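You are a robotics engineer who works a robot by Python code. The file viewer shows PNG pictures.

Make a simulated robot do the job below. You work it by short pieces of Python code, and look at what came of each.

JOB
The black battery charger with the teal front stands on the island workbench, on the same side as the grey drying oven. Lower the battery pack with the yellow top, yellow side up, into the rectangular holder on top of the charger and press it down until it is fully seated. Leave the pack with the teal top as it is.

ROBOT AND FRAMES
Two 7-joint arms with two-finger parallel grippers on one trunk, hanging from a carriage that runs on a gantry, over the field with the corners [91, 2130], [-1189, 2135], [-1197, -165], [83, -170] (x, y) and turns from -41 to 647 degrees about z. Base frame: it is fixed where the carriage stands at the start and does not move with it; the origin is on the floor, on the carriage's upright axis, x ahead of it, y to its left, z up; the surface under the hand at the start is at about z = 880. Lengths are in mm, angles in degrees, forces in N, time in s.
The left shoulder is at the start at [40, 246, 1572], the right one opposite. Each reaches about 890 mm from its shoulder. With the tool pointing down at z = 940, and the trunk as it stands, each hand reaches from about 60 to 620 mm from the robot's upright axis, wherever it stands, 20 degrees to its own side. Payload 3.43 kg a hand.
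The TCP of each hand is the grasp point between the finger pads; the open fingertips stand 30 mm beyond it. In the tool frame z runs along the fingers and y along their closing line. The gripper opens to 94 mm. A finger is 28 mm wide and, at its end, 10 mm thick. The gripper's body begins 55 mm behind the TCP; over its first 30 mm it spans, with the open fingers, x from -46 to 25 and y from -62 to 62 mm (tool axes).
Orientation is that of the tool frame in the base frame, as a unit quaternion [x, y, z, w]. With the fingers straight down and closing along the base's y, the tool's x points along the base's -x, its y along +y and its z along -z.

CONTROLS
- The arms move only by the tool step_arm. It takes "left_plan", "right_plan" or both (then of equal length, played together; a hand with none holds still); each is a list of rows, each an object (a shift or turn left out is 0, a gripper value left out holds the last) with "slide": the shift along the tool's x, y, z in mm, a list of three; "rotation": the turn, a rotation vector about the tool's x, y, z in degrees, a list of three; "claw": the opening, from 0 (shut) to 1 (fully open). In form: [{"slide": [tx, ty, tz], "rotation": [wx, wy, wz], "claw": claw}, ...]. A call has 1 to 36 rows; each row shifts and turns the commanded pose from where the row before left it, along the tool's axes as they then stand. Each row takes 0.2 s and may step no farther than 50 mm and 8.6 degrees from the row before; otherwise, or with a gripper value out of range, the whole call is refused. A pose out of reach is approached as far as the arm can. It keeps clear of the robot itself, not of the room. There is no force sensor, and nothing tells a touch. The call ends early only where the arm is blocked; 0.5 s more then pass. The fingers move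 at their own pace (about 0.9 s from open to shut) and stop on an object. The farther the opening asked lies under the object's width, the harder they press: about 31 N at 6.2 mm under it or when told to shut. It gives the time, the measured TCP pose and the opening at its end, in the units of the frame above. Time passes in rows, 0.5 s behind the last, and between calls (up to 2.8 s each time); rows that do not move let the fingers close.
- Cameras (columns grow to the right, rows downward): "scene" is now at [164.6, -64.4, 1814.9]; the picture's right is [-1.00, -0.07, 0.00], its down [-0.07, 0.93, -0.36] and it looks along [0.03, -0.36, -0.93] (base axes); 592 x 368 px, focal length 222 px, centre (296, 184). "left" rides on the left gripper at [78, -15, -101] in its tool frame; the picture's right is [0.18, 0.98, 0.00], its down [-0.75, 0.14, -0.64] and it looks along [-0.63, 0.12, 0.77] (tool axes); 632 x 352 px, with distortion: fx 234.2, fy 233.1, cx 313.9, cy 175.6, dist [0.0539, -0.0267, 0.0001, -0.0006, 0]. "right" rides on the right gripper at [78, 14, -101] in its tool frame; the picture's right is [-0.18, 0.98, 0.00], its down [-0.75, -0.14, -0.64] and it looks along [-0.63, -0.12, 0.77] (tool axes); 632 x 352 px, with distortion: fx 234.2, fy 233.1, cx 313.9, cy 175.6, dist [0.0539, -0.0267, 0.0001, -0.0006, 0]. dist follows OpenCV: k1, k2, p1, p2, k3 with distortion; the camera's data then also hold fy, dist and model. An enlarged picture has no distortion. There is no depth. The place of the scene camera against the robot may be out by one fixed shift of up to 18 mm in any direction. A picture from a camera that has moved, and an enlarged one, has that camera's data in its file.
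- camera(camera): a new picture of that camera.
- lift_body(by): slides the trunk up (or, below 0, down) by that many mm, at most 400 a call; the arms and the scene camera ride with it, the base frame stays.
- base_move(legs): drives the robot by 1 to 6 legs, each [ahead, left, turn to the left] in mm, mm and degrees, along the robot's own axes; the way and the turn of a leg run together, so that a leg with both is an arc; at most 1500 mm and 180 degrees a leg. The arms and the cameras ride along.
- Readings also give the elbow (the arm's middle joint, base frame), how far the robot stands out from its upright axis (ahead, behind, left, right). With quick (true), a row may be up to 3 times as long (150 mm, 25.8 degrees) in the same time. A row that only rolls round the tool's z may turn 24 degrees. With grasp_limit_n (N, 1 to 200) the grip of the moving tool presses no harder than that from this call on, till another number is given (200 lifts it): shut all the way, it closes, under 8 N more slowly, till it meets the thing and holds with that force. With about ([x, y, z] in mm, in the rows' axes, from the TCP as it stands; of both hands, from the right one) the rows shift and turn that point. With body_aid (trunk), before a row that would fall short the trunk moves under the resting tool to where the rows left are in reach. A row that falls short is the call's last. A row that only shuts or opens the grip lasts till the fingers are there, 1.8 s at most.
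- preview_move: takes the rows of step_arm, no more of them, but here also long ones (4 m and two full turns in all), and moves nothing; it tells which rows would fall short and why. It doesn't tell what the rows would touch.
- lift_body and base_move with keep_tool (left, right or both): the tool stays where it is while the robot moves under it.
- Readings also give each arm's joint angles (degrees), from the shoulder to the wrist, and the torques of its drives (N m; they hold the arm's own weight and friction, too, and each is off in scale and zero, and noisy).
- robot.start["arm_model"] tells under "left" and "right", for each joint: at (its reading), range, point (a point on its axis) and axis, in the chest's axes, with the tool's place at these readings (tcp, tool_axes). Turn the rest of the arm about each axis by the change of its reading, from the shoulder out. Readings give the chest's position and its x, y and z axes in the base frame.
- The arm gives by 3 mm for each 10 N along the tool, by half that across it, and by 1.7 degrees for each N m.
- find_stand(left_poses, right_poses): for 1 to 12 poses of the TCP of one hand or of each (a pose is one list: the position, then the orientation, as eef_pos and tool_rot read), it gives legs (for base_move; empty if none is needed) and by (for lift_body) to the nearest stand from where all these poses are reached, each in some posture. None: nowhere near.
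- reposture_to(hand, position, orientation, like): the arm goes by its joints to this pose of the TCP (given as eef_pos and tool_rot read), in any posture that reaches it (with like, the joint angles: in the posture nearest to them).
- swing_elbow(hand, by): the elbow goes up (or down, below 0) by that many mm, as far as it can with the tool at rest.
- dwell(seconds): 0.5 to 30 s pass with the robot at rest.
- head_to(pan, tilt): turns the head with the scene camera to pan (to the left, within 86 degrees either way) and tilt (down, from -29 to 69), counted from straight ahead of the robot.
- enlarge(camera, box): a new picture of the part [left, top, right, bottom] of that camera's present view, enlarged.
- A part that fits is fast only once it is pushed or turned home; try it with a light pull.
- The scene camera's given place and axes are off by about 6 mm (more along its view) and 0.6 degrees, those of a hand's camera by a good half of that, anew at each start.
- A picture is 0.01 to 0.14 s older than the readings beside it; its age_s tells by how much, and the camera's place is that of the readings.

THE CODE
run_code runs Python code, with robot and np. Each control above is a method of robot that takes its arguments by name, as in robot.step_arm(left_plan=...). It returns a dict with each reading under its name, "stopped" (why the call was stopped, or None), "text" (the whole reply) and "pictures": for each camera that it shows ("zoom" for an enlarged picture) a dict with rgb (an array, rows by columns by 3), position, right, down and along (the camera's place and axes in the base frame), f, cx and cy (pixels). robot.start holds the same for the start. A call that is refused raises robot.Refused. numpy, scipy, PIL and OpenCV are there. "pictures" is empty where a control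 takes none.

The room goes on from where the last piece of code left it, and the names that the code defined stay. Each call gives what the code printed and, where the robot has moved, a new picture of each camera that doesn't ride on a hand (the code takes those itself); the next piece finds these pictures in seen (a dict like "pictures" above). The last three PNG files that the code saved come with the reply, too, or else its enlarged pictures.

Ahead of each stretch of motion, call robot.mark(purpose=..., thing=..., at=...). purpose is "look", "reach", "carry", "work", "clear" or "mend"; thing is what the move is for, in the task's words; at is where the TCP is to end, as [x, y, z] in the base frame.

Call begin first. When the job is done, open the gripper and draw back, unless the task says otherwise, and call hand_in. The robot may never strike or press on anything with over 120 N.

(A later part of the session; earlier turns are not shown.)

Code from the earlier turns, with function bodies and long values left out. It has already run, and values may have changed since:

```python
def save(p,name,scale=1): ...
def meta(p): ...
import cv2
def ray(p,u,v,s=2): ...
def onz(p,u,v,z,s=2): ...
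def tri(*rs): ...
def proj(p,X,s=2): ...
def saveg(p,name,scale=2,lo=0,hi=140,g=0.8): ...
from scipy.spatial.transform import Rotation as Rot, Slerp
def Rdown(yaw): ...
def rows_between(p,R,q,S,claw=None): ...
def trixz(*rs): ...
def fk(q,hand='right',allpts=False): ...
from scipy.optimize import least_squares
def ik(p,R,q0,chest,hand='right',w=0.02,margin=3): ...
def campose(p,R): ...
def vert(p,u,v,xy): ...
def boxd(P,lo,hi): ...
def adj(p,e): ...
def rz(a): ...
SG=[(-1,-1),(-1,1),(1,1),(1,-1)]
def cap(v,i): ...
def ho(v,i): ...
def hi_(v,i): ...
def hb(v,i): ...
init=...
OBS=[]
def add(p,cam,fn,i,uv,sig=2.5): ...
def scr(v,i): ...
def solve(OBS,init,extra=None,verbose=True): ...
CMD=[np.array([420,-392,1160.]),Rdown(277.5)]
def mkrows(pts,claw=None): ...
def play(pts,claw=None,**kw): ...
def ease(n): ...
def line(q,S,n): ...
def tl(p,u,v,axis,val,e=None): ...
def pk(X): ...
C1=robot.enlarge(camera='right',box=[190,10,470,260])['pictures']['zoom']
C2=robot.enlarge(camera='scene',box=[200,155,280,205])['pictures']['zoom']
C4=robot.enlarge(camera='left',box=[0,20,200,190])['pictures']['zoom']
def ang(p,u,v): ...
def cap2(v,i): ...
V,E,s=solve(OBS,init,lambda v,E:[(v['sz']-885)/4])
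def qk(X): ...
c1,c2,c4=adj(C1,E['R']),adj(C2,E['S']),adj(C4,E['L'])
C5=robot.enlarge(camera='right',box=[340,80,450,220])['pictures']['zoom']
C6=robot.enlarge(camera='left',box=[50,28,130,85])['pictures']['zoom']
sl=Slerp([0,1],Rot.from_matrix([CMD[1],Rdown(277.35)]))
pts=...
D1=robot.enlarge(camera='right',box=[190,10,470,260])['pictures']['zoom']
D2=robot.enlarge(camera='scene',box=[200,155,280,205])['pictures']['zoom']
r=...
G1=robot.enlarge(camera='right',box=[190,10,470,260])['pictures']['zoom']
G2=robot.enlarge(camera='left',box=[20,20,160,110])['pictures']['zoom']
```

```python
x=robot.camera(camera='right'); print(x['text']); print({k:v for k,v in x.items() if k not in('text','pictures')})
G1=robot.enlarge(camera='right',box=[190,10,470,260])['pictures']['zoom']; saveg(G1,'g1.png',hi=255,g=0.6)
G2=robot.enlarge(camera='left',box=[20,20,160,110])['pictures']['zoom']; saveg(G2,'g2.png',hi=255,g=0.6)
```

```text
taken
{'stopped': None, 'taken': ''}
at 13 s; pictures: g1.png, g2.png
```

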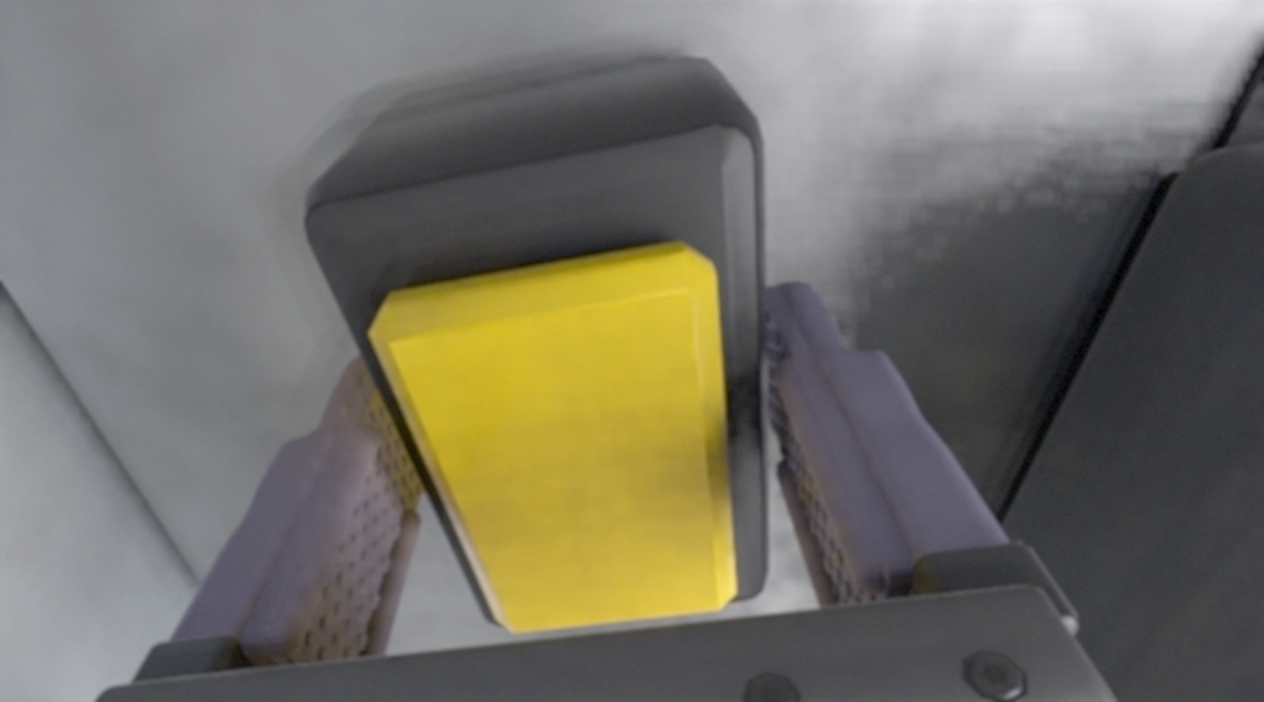

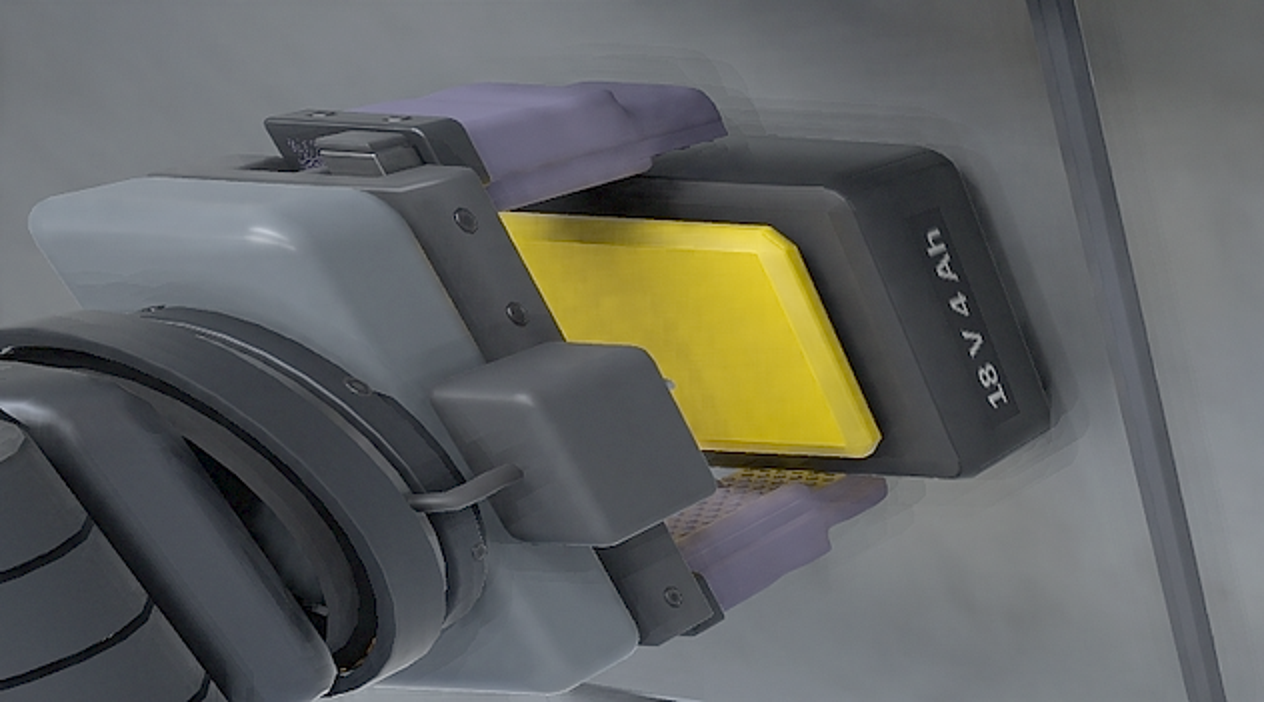

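```python
r=robot.dwell(seconds=0.5); print(r['t'],r['right_grip_width'],r['right_eef_pos'],r['right_joint torques'])
G1=robot.enlarge(camera='right',box=[190,10,470,260])['pictures']['zoom']; saveg(G1,'g1.png',hi=255,g=0.6)
G3=robot.enlarge(camera='right',box=[350,100,450,230])['pictures']['zoom']; saveg(G3,'g3.png',hi=200,g=0.6)
G2=robot.enlarge(camera='left',box=[60,28,135,85])['pictures']['zoom']; saveg(G2,'g2.png',hi=200,g=0.6)
```

```text
13.4 75.9 [433.0, -410.0, 930.7] [15.54, 7.86, 4.98, 1.75, 0.46, 0.0, -0.09]
at 13 s; pictures: scene, g1.png, g3.png, g2.png
```

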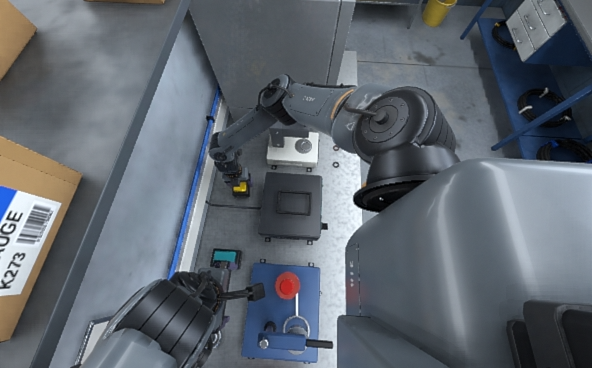

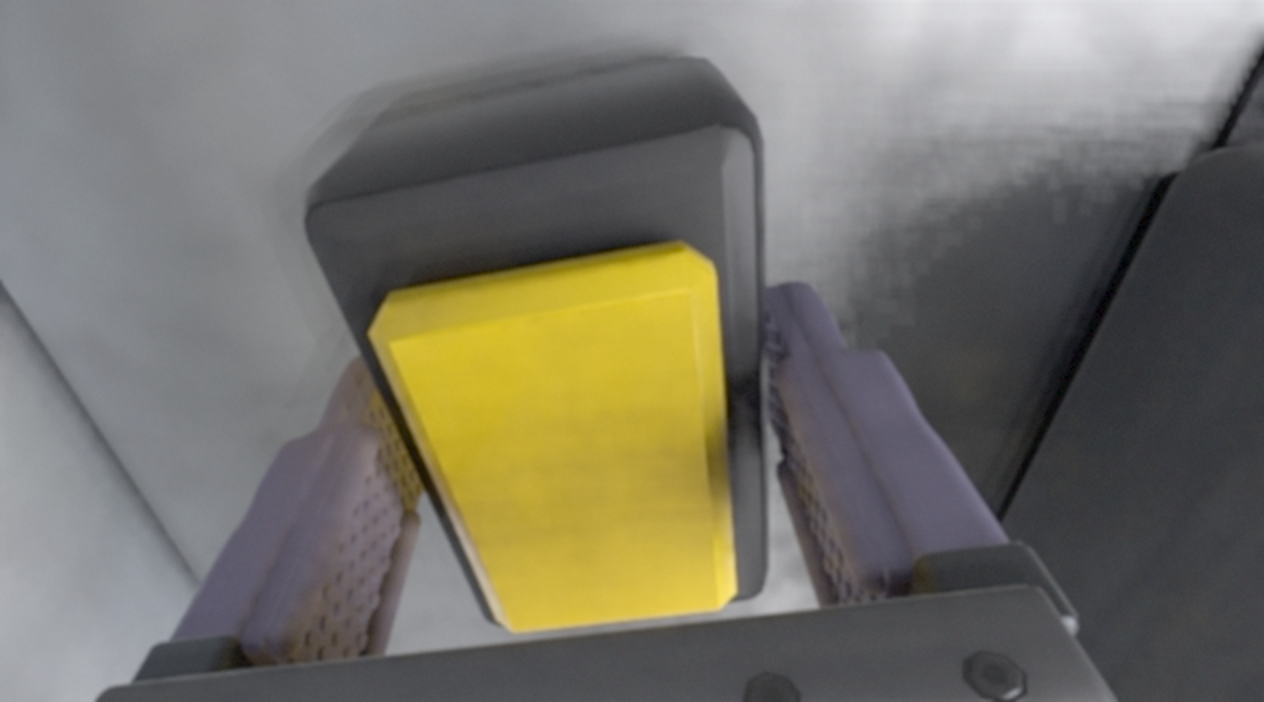

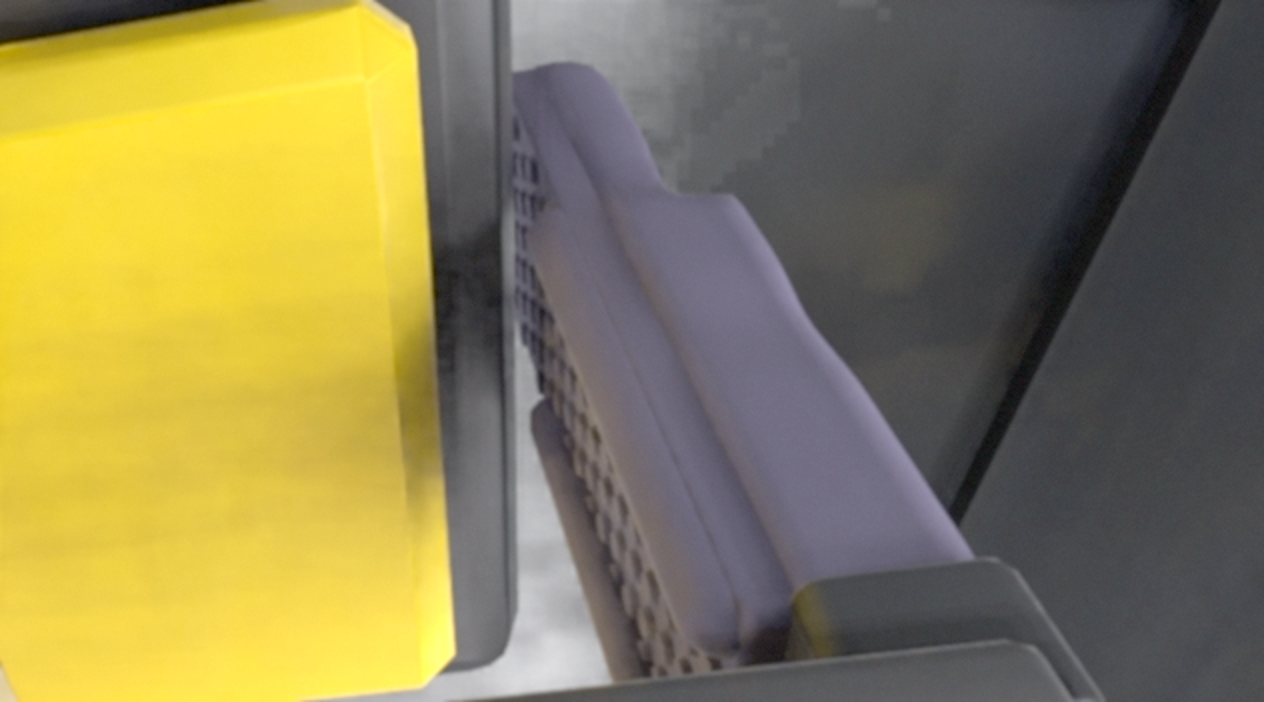

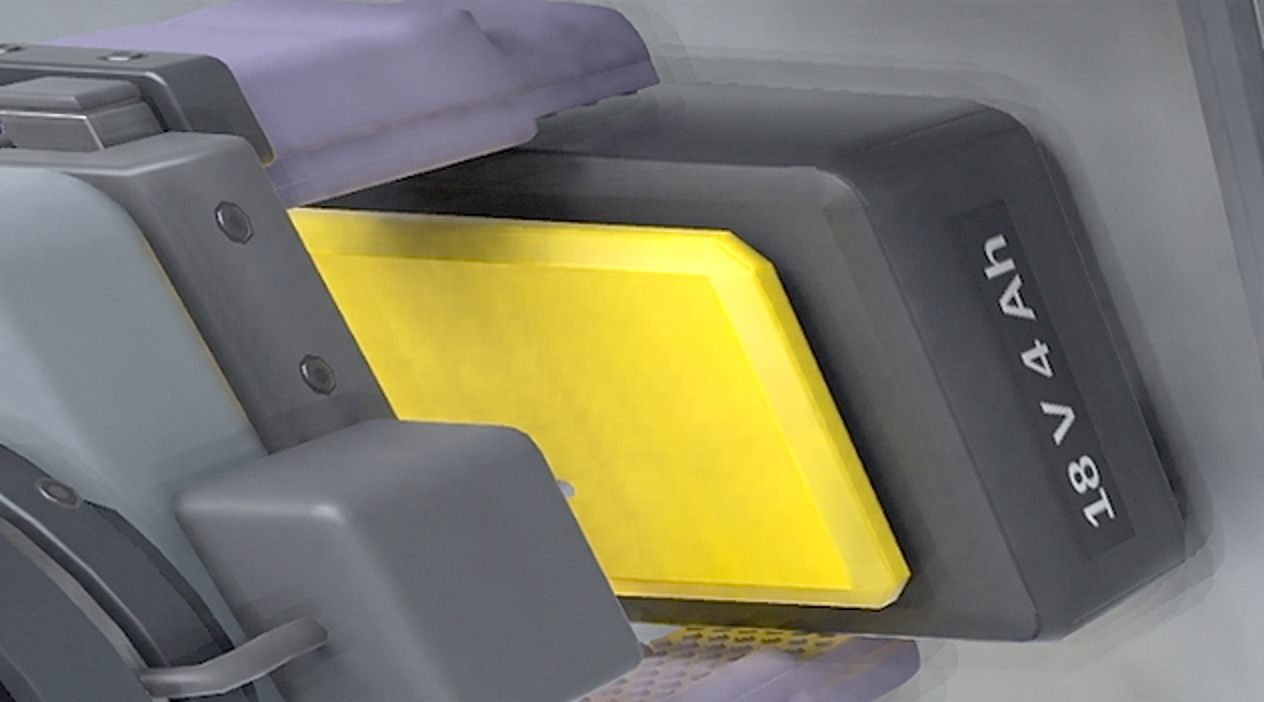

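```python
def cap3(v,i): return np.array([v['gx'],v['gy'],v['pz']])+rz(v['ga'])@[SG[i][0]*v['cw']/2,SG[i][1]*v['cl']/2,0]
init.update(V); init.update(gx=432,gy=-410,ga=7)
for i,uv in enumerate([(674,209),(702,496),(527,521),(434,256)]): add(D1,'R',cap2,i,uv,3)
for i,uv in enumerate([(690,289),(719,603),(514,627),(388,341)]): add(G1,'R',cap3,i,uv,3)
add(G3,'R',cap3,0,(366,79),5)
add(G2,'L',cap3,1,(706,274),4); add(G2,'L',cap3,2,(851,587),4)
V,E,s=solve(OBS,init,lambda v,E:[(v['sz']-885)/4])
def gk(X): return (rz(-V['ga'])@(X-[V['gx'],V['gy'],0])).round(1)
g1,g2,g3=adj(G1,E['R']),adj(G2,E['L']),adj(G3,E['R'])
for n,a,b in [('rib end',(g3,533,412),(g2,537,135)),('tip',(g3,515,330),(g2,658,82)),('body corner -x+y',(g3,505,650),(g2,840,175)),('cap edge',(g3,455,650),(g2,765,258))]:
    X,e=tri(ray(*a),ray(*b)); print(n,gk(X),e)
for z in (924,927,930): print(z,'side edge',gk(onz(g3,510,100,z)),gk(onz(g3,517,600,z)),gk(onz(g1,307,225,z)),gk(onz(g1,485,605,z)),'ends',gk(onz(g1,718,125,z)),gk(onz(g1,325,203,z)))
print('TCP',gk(np.array(r['right_eef_pos'])))
```

```text
px=453.54(0.3)  py=-411.39(0.4)  pz=941.71(2.2)  pa=7.58(0.2)  cw=43.93(0.2)  cl=71.55(0.3)  hx=191.63(0.5)  hy=-321.69(0.7)  hz=996.27(2.2)  ha=0.45(0.2)  ol=128.78(0.4)  ow=91.44(0.4)  il=116.41(0.4)  iw=75.69(0.4)  hh=11.08(0.5)  s1x=289.90(1.2)  s1y=-184.28(1.5)  sz=885.88(3.7)  s2x=301.65(0.9)  s2y=-513.85(1.8)  qx=432.13(0.4)  qy=-409.53(0.4)  qa=7.69(0.3)  gx=431.19(0.5)  gy=-409.22(0.5)  ga=7.56(0.3)
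{'L': array([ 0.63, -0.02, -3.42,  0.27, -0.15, -0.23]), 'R': array([ 0.18, -3.21,  1.87, -0.23,  0.13, -0.54]), 'S': array([-10.94, -13.5 ,  -7.24,   0.09,   0.52,  -0.69])}
rms 0.8601785874872382 max 2.285503458405901 75
rib end [-36.1  10.5 928.7] [0.6, 0.6]
tip [-39.1  15.7 908.2] [0.1, 0.1]
body corner -x+y [-33.1  50.7 927.1] [0.7, 0.7]
cap edge [-24.6  40.2 934.8] [2.2, 2.2]
924 side edge [-35.6 -22.7 924. ] [-35.9  45.  924. ] [ 34.5 -48.5 924. ] [ 33.5  48.2 924. ] ends [-29.3 -51.4 924. ] [ 30.3 -51.2 924. ]
927 side edge [-35.  -24.3 927. ] [-35.3  41.4 927. ] [ 33.  -49.4 927. ] [ 32.   44.5 927. ] ends [-28.9 -52.2 927. ] [ 28.9 -52.  927. ]
930 side edge [-34.4 -25.9 930. ] [-34.7  37.8 930. ] [ 31.6 -50.3 930. ] [ 30.6  40.8 930. ] ends [-28.5 -53.  930. ] [ 27.6 -52.8 930. ]
TCP [  1.7  -1.  930.7]
at 13 s; pictures: none, as the robot has not moved
```

```python
robot.mark(purpose='carry',thing='battery pack with the yellow top',at=[192,-321,1035])
r=play(line([429,-409.5,975],Rdown(277.35),5))
H1=robot.enlarge(camera='right',box=[190,10,470,260])['pictures']['zoom']; saveg(H1,'h1.png',hi=255,g=0.6)
H2=robot.enlarge(camera='left',box=[0,20,160,125])['pictures']['zoom']; saveg(H2,'h2.png',hi=200,g=0.6)
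def ymask(p):
    a=p['rgb'].astype(float); return (a[...,0]>120)&(a[...,2]<0.45*a[...,0])&(a[...,1]>0.6*a[...,0])
def ystat(p):
    m=ymask(p).astype(np.uint8); n,lab,st,c=cv2.connectedComponentsWithStats(m); k=1+st[1:,4].argmax(); return st[k],c[k]
print(ystat(G1),ystat(H1))
```

```text
t 14.9 stopped None pos [ 428.6 -410.3  975.3] err [-0.4 -0.8  0.3] rot err [0.08 0.09 0.03] grip 71.8
  q [45.6, 51.3, -82.1, 70.3, -54.3, -15.1, 4.7] tau [17.9, 8.39, 6.95, 1.95, 0.06, 0.14, -0.04] elbow [211.8, -491.0, 1409.2] chest [-0.3, 0.9, 1570.9]
(array([  186,   124,   183,   192, 24846], dtype=int32), array([288.4 , 217.14])) (array([  187,   121,   180,   192, 24159], dtype=int32), array([287.74, 213.04]))
at 15 s; pictures: scene, h1.png, h2.png
```

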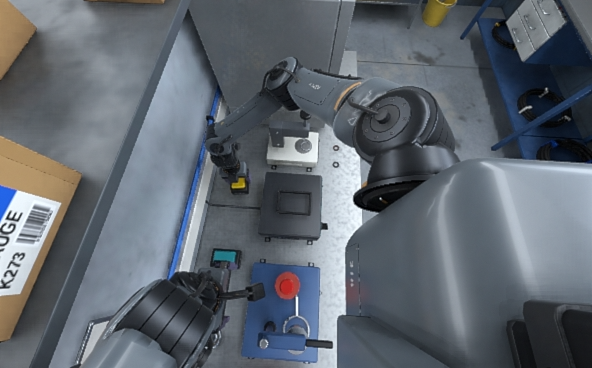

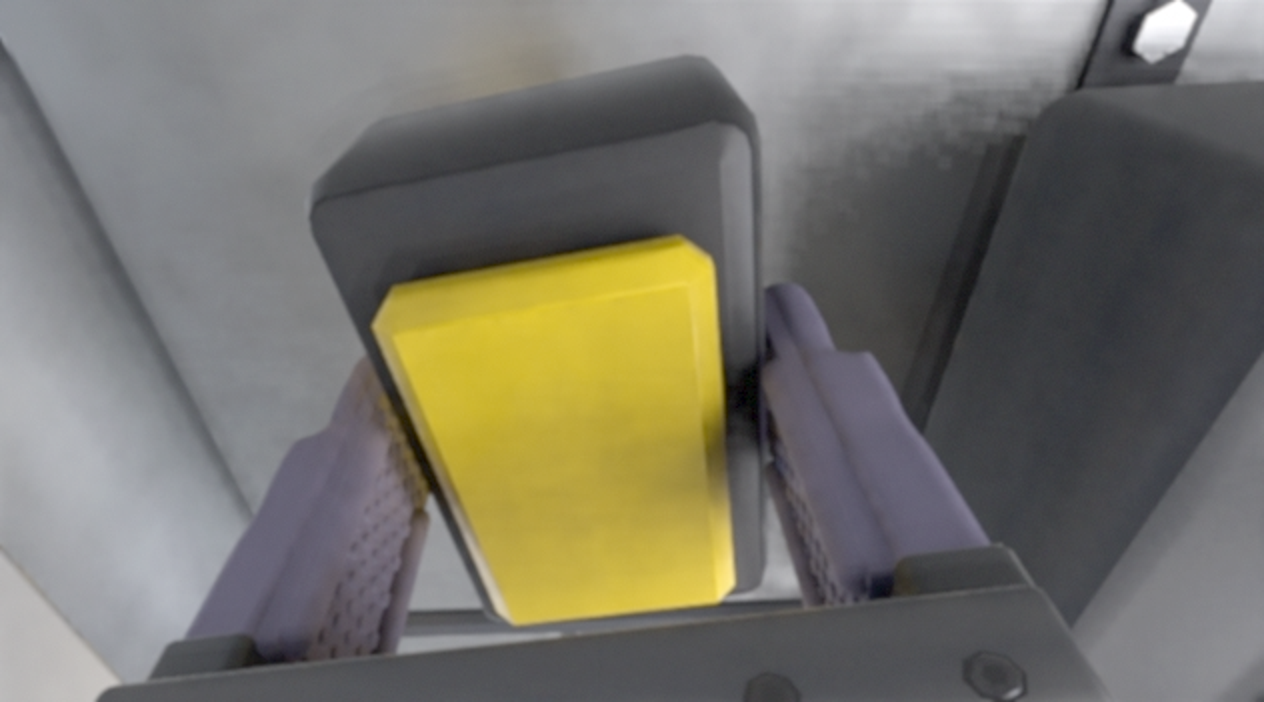

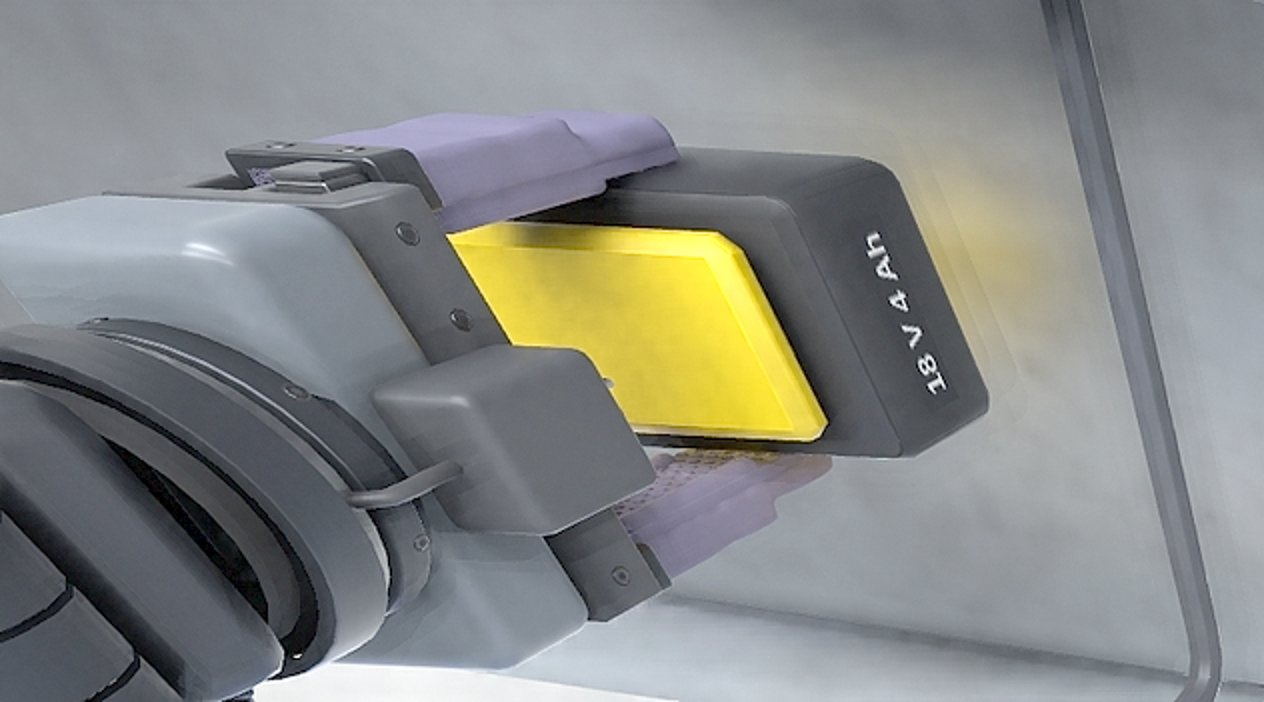

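```python
P0=CMD[0].copy(); Bz=np.array([P0,[426,-408,1115],[255,-340,1115],[191.5,-321,1067]])
n=18; pts=[]
for s in ease(n):
    p=(1-s)**3*Bz[0]+3*s*(1-s)**2*Bz[1]+3*s*s*(1-s)*Bz[2]+s**3*Bz[3]
    pts.append((p,Rdown(277.35+(360.1-277.35)*s)))
print(np.array([p for p,_ in pts]).round(0).tolist())
pv=robot.preview_move(right_plan=mkrows(pts))['text']; print(pv)
if 'every row is in reach' in pv:
    r=play(pts)
    J0=robot.camera(camera='right')['pictures']['right']; save(J0,'j0.png',2)
    J1=robot.enlarge(camera='right',box=[190,0,470,260])['pictures']['zoom']; saveg(J1,'j1.png',hi=255,g=0.6)
    J2=robot.enlarge(camera='scene',box=[260,175,330,222])['pictures']['zoom']; saveg(J2,'j2.png',hi=160,g=0.7)
    rJ=r
```

```text
[[429.0, -409.0, 978.0], [428.0, -409.0, 987.0], [426.0, -408.0, 1001.0], [421.0, -406.0, 1019.0], [413.0, -403.0, 1037.0], [400.0, -398.0, 1055.0], [381.0, -391.0, 1071.0], [359.0, -382.0, 1083.0], [333.0, -372.0, 1091.0], [306.0, -361.0, 1095.0], [279.0, -352.0, 1096.0], [255.0, -343.0, 1093.0], [234.0, -335.0, 1088.0], [218.0, -329.0, 1082.0], [206.0, -325.0, 1076.0], [198.0, -323.0, 1071.0], [193.0, -321.0, 1068.0], [192.0, -321.0, 1067.0]]
every row is in reach
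t 18.8 stopped None pos [ 191.5 -320.1 1067.7] err [0.  0.9 0.7] rot err [ 0.   -0.11  0.01] grip 71.8
  q [40.3, 75.6, -95.0, 128.3, -48.8, -39.8, -52.4] tau [7.4, 8.26, 4.05, 6.27, 0.16, -0.04, 0.02] elbow [112.1, -564.7, 1483.6] chest [-0.3, 0.1, 1570.6]
at 19 s; pictures: scene, j0.png, j1.png, j2.png
```

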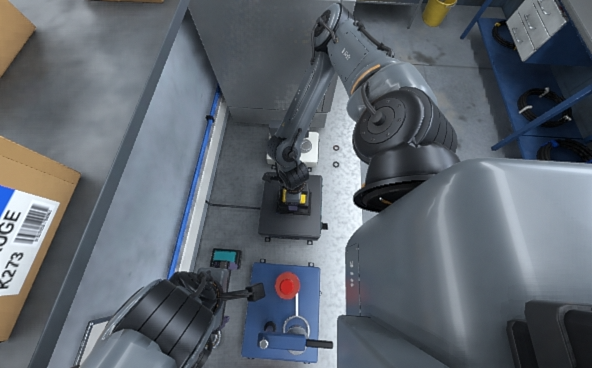

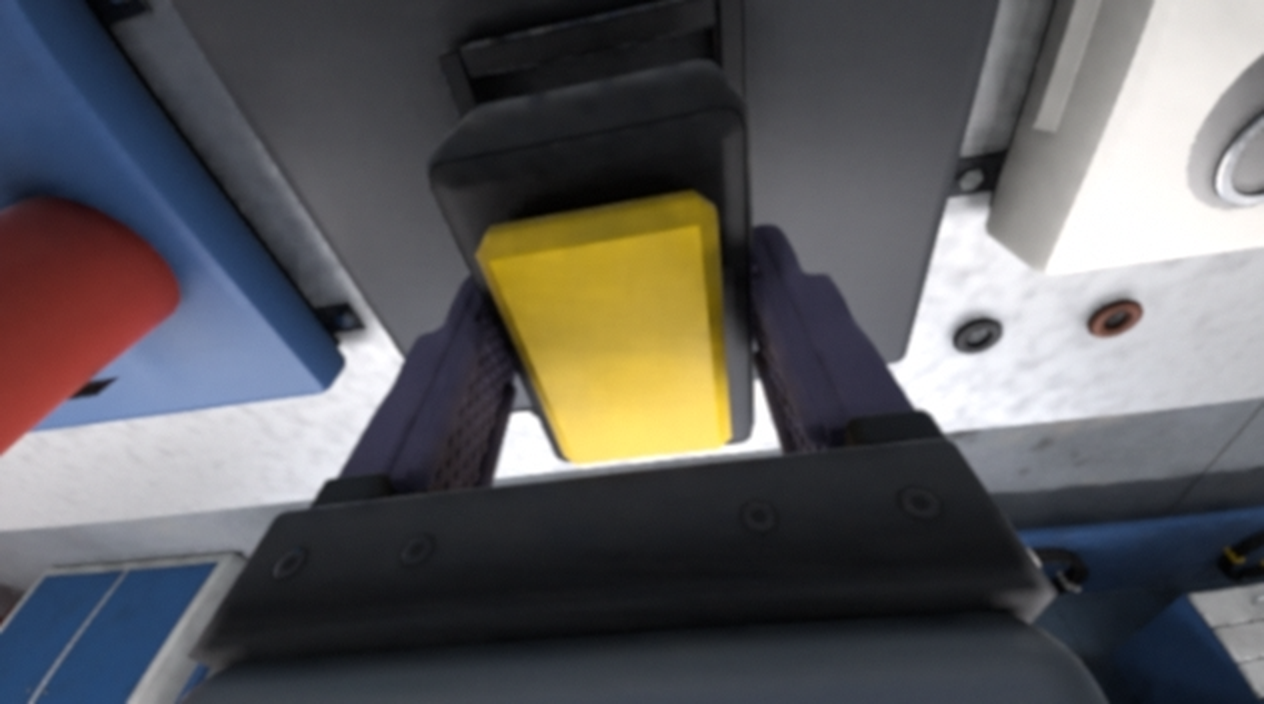

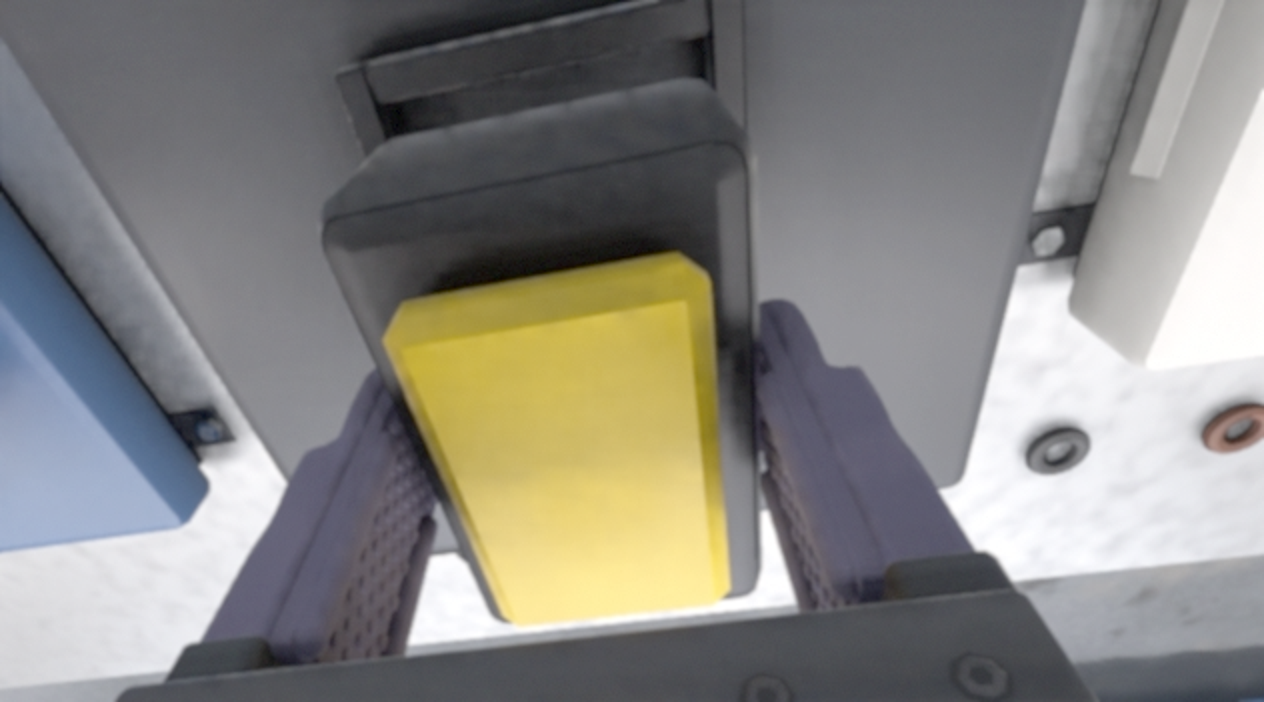

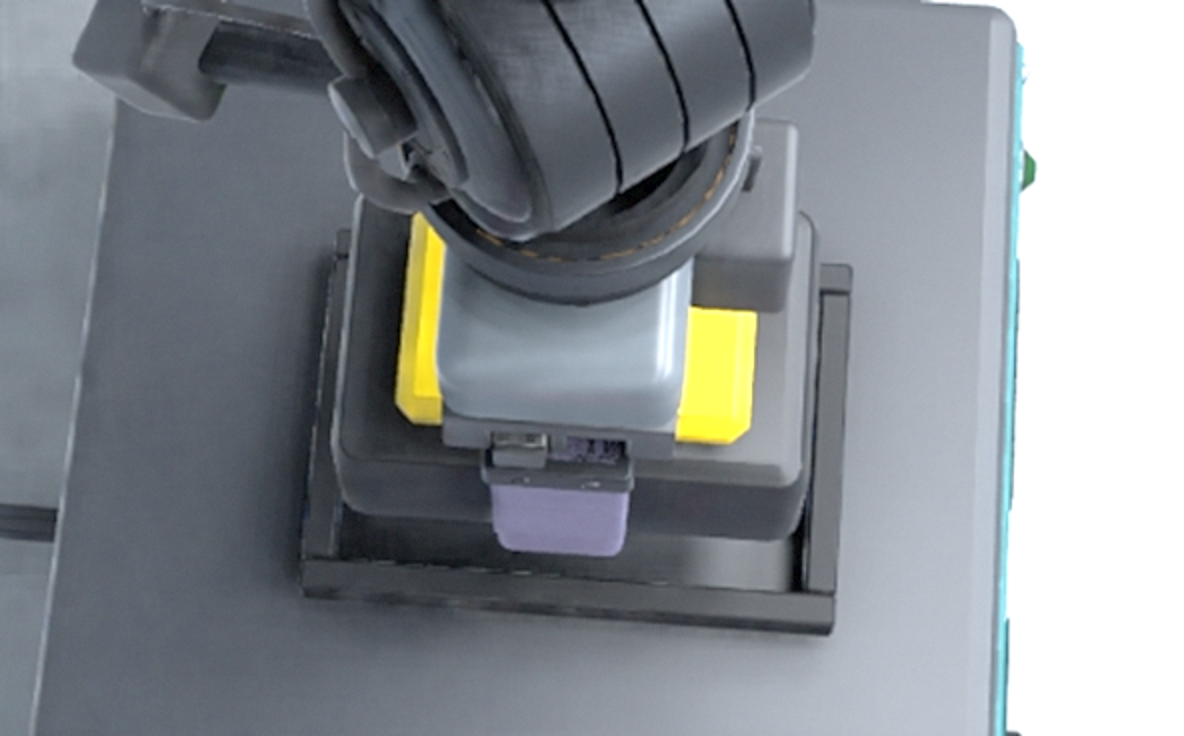

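```python
J3=robot.enlarge(camera='right',box=[205,0,385,100])['pictures']['zoom']; saveg(J3,'j3.png',hi=120,g=0.7)
J4=robot.enlarge(camera='scene',box=[270,186,320,219])['pictures']['zoom']; saveg(J4,'j4.png',hi=130,g=0.7)
print(meta(J3),meta(J4))
```

```text
{'position': [269.5, -334.0, 1168.9], 'right': [-0.1819, -0.9833, -0.0019], 'down': [-0.7555, 0.1384, 0.6404], 'along': [-0.6295, 0.118, -0.7681], 'f': 832.5, 'cx': 381.4, 'cy': 615.6, 'age_s': 0.018} {'position': [164.5, -64.4, 1812.8], 'right': [-0.9975, -0.0707, 0.0001], 'down': [-0.066, 0.9298, -0.3622], 'along': [0.0255, -0.3613, -0.9321], 'f': 2481.0, 'cx': 307.2, 'cy': -22.3, 'age_s': 0.039}
at 19 s; pictures: j3.png, j4.png
```

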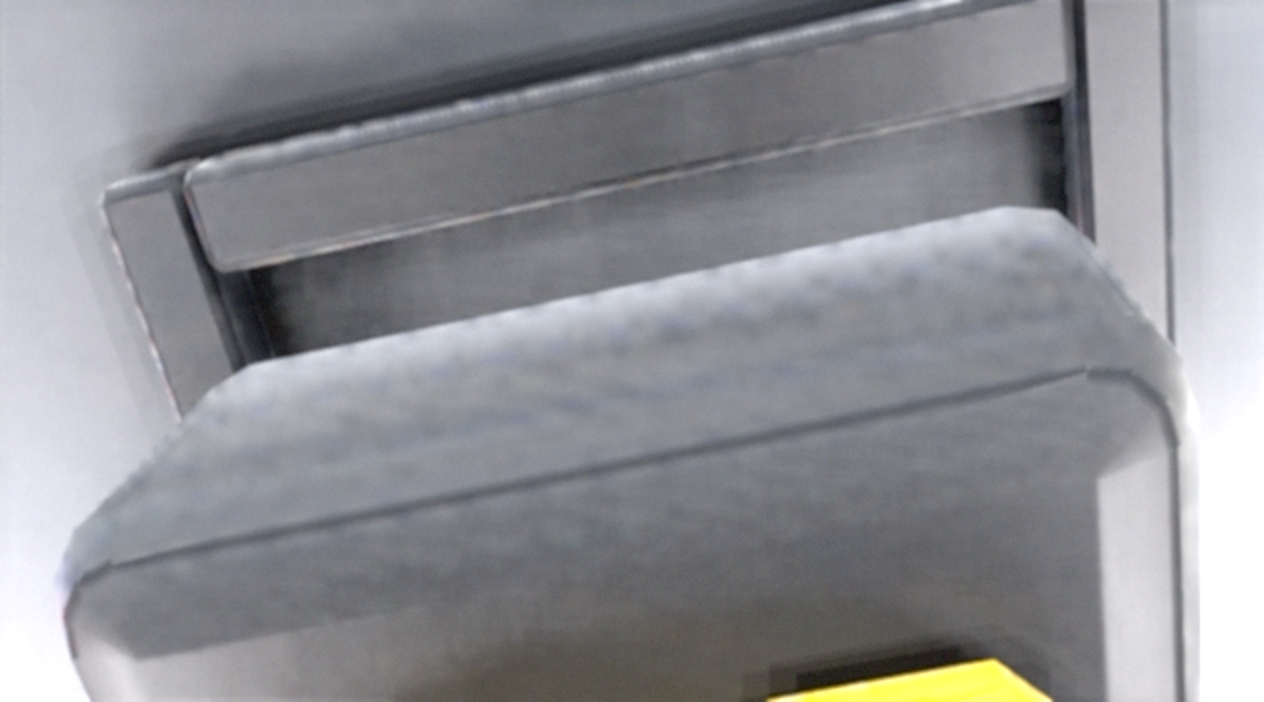

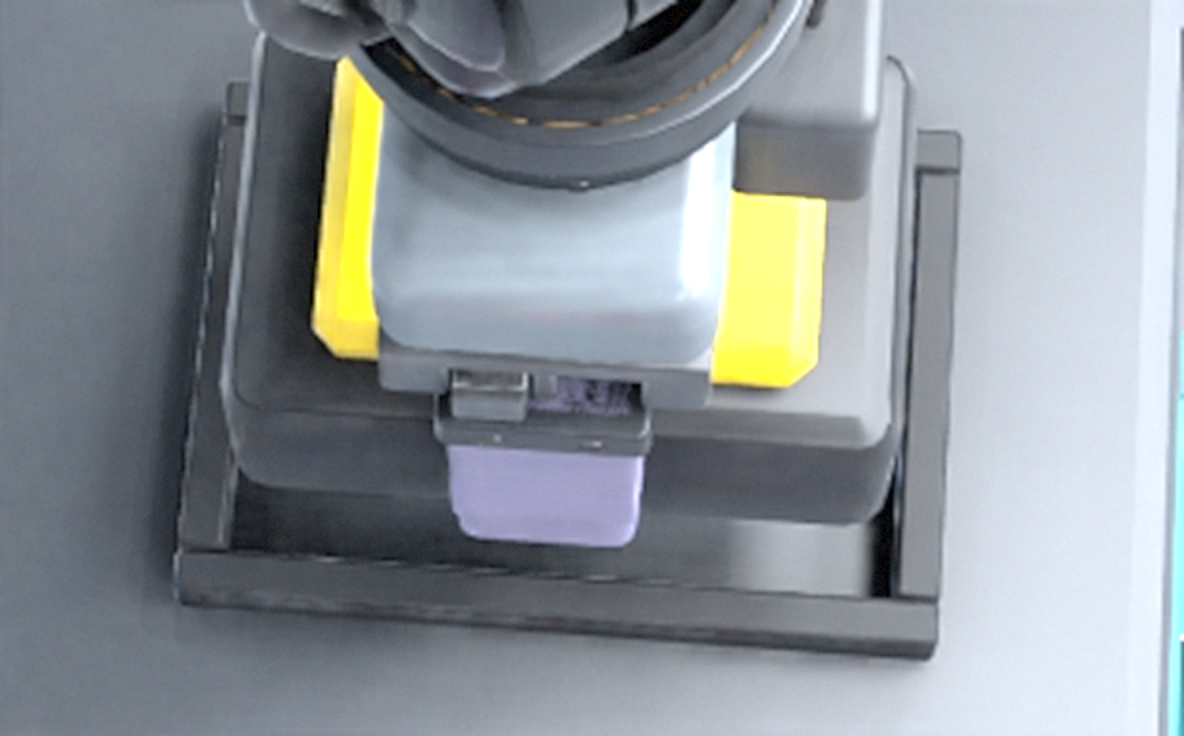

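```python
for nm,Er,Es in [('fit',E['R'],E['S']),('nominal',np.zeros(6),np.zeros(6))]:
    j3,j4,j1=adj(J3,Er),adj(J4,Es),adj(J1,Er); print(nm)
    for z in (993,996,999):
        a,b=onz(j3,226,267,z),onz(j3,1060,91,z); c,d=onz(j3,203,262,z),onz(j3,1088,88,z); e,f=onz(j3,105,202,z),onz(j3,1163,60,z)
        print('  rim',z,a[:2],b[:2],'w',np.linalg.norm(a-b).round(1),'mid',((a+b)/2)[:2],'ang',np.degrees(np.arctan2((a-b)[0],(a-b)[1])).round(2),'long inner y',c[1].round(1),d[1].round(1),'outer',e[1].round(1),f[1].round(1))
    for z in (1016,1019,1022):
        a,b=onz(j3,246,366,z),onz(j3,1003,206,z); c,d=onz(j3,210,392,z),onz(j3,1057,210,z)
        print('  pack low',z,a[:2],b[:2],'w',np.linalg.norm(a-b).round(1),'mid',((a+b)/2)[:2],'ang',np.degrees(np.arctan2((a-b)[0],(a-b)[1])).round(2),c[:2],d[:2])
    for z in (1057,1060,1063):
        a,b=onz(j3,110,565,z),onz(j3,1087,372,z); print('  pack high',z,a[:2],b[:2],'w',np.linalg.norm(a-b).round(1),'mid',((a+b)/2)[:2],'ang',np.degrees(np.arctan2((a-b)[0],(a-b)[1])).round(2))
    uv=[(686,300),(715,595),(514,620),(402,346)]
    def res(x):
        R=Rot.from_euler('xyz',x[3:],degrees=True).as_matrix()
        return np.concatenate([proj(j1,x[:3]+R@[sx*V['cl']/2,sy*V['cw']/2,0])-u for (sx,sy),u in zip([(1,-1),(-1,-1),(-1,1),(1,1)],uv)])
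    sol=least_squares(res,[191,-321,1077,0,0,0]); print('  cap pose',sol.x,np.abs(sol.fun).max())
    print('  scene rim',[onz(j4,*a,996)[:2] for a in[(223,544),(902,594),(921,172)]])
    print('  scene pack low',[onz(j4,*a,1019)[:2] for a in[(240,462),(262,483),(858,523),(886,495)]])
    print('  scene pack high',[onz(j4,*a,1060)[:2] for a in[(223,380),(262,413),(862,446),(899,415),(914,90)]])
```

```text
fit
  rim 993 [ 249.48 -279.9 ] [ 249.72 -355.5 ] w 75.6 mid [ 249.6 -317.7] ang -0.18 long inner y -278.0 -357.9 outer -271.2 -364.2
  rim 996 [ 249.85 -280.84] [ 250.08 -355.13] w 74.3 mid [ 249.96 -317.99] ang -0.18 long inner y -279.0 -357.5 outer -272.3 -363.7
  rim 999 [ 250.22 -281.79] [ 250.45 -354.77] w 73.0 mid [ 250.33 -318.28] ang -0.18 long inner y -279.9 -357.1 outer -273.4 -363.2
  pack low 1016 [ 245.28 -286.09] [ 245.89 -347.91] w 61.8 mid [ 245.58 -317.  ] ang -0.56 [ 243.94 -282.44] [ 244.9 -352. ]
  pack low 1019 [ 245.79 -287.06] [ 246.38 -347.64] w 60.6 mid [ 246.09 -317.35] ang -0.56 [ 244.48 -283.48] [ 245.42 -351.64]
  pack low 1022 [ 246.3  -288.03] [ 246.88 -347.37] w 59.3 mid [ 246.59 -317.7 ] ang -0.56 [ 245.01 -284.53] [ 245.94 -351.29]
  pack high 1057 [ 242.78 -286.51] [ 243.37 -348.41] w 61.9 mid [ 243.08 -317.46] ang -0.54
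  pack high 1060 [ 243.56 -287.84] [ 244.12 -348.02] w 60.2 mid [ 243.84 -317.93] ang -0.54
  pack high 1063 [ 244.33 -289.16] [ 244.88 -347.63] w 58.5 mid [ 244.61 -318.4 ] ang -0.54
  cap pose [ 192.19 -319.01 1076.53    0.73   -1.5     0.14] 3.328314347216292
  scene rim [array([ 249.15, -283.41]), array([ 132.74, -284.19]), array([ 133.78, -360.45])]
  scene pack low [array([ 245.8 , -291.83]), array([ 241.76, -288.53]), array([ 141.97, -289.84]), array([ 137.59, -295.03])]
  scene pack high [array([ 246.39, -293.96]), array([ 239.61, -289.03]), array([ 143.84, -291.47]), array([ 138.26, -297.07]), array([ 138.99, -352.35])]
nominal
  rim 993 [ 248.9  -279.17] [ 248.43 -356.21] w 77.0 mid [ 248.66 -317.69] ang 0.35 long inner y -277.2 -358.6 outer -270.4 -365.1
  rim 996 [ 249.25 -280.11] [ 248.79 -355.83] w 75.7 mid [ 249.02 -317.97] ang 0.35 long inner y -278.2 -358.2 outer -271.4 -364.6
  rim 999 [ 249.6  -281.04] [ 249.15 -355.45] w 74.4 mid [ 249.38 -318.25] ang 0.35 long inner y -279.2 -357.8 outer -272.5 -364.1
  pack low 1016 [ 244.43 -285.19] [ 244.45 -348.35] w 63.2 mid [ 244.44 -316.77] ang -0.02 [ 243.09 -281.45] [ 243.4  -352.53]
  pack low 1019 [ 244.92 -286.15] [ 244.94 -348.07] w 61.9 mid [ 244.93 -317.11] ang -0.02 [ 243.61 -282.49] [ 243.91 -352.17]
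  pack low 1022 [ 245.41 -287.1 ] [ 245.43 -347.79] w 60.7 mid [ 245.42 -317.45] ang -0.02 [ 244.13 -283.52] [ 244.42 -351.8 ]
  pack high 1057 [ 241.53 -285.01] [ 241.5  -348.76] w 63.8 mid [ 241.51 -316.89] ang 0.03
  pack high 1060 [ 242.28 -286.32] [ 242.25 -348.37] w 62.0 mid [ 242.26 -317.34] ang 0.03
  pack high 1063 [ 243.03 -287.64] [ 243.   -347.97] w 60.3 mid [ 243.01 -317.8 ] ang 0.03
  cap pose [ 191.39 -318.37 1079.71    0.45   -1.68   -0.35] 3.3283160512585255
  scene rim [array([ 245.22, -269.99]), array([ 130.45, -269.48]), array([ 130.89, -344.52])]
  scene pack low [array([ 241.53, -278.22]), array([ 237.56, -274.92]), array([ 139.22, -275.1 ]), array([ 134.87, -280.16])]
  scene pack high [array([ 241.53, -280.25]), array([ 234.88, -275.33]), array([ 140.55, -276.65]), array([ 135.02, -282.08]), array([ 135.32, -336.41])]
at 19 s; pictures: none, as the robot has not moved
```

```python
Rh=Rot.from_rotvec([0,np.radians(1.2),0]).as_matrix()@Rdown(359.75)
Ph=CMD[0]+np.array([-0.8+52*np.sin(np.radians(1.2)),-0.4,0])
robot.mark(purpose='carry',thing='battery pack with the yellow top',at=[Ph[0],Ph[1],1038])
sl=Slerp([0,1],Rot.from_matrix([CMD[1],Rh])); p0=CMD[0].copy()
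pts=[(np.r_[(p0+(Ph-p0)*s)[:2],z],sl(s).as_matrix()) for s,z in [(.3,1065),(.7,1061),(1,1056.5),(1,1052),(1,1048),(1,1044),(1,1041),(1,1039)]]
r=play(pts)
def look(tag):
    a=robot.enlarge(camera='right',box=[205,0,385,100])['pictures']['zoom']; saveg(a,tag+'a.png',hi=120,g=0.7)
    b=robot.enlarge(camera='scene',box=[270,186,320,219])['pictures']['zoom']; saveg(b,tag+'b.png',hi=130,g=0.7)
    c=robot.enlarge(camera='right',box=[190,0,470,260])['pictures']['zoom']; saveg(c,tag+'c.png',hi=255,g=0.6)
    print('cam',np.round(a['position'],1),'yellow',ystat(c)); return a,b,c
print(ystat(J1))
K=look('k')
```

```text
t 20.7 stopped None pos [ 191.6 -320.9 1038.5] err [-0.19  0.5  -0.5 ] rot err [ 0.11 -0.05 -0.21] grip 71.8
  q [38.3, 72.5, -95.7, 122.9, -45.8, -38.7, -54.7] tau [7.89, 9.33, 4.0, 6.22, 0.03, 0.08, -0.02] elbow [119.8, -560.0, 1465.6] chest [-0.3, 0.1, 1570.6]
(array([  192,   131,   172,   179, 20075], dtype=int32), array([286.52, 219.22]))
cam [ 270.5 -335.7 1137.5] yellow (array([  193,   131,   171,   179, 20398], dtype=int32), array([286.64, 216.66]))
at 21 s; pictures: scene, ka.png, kb.png, kc.png
```

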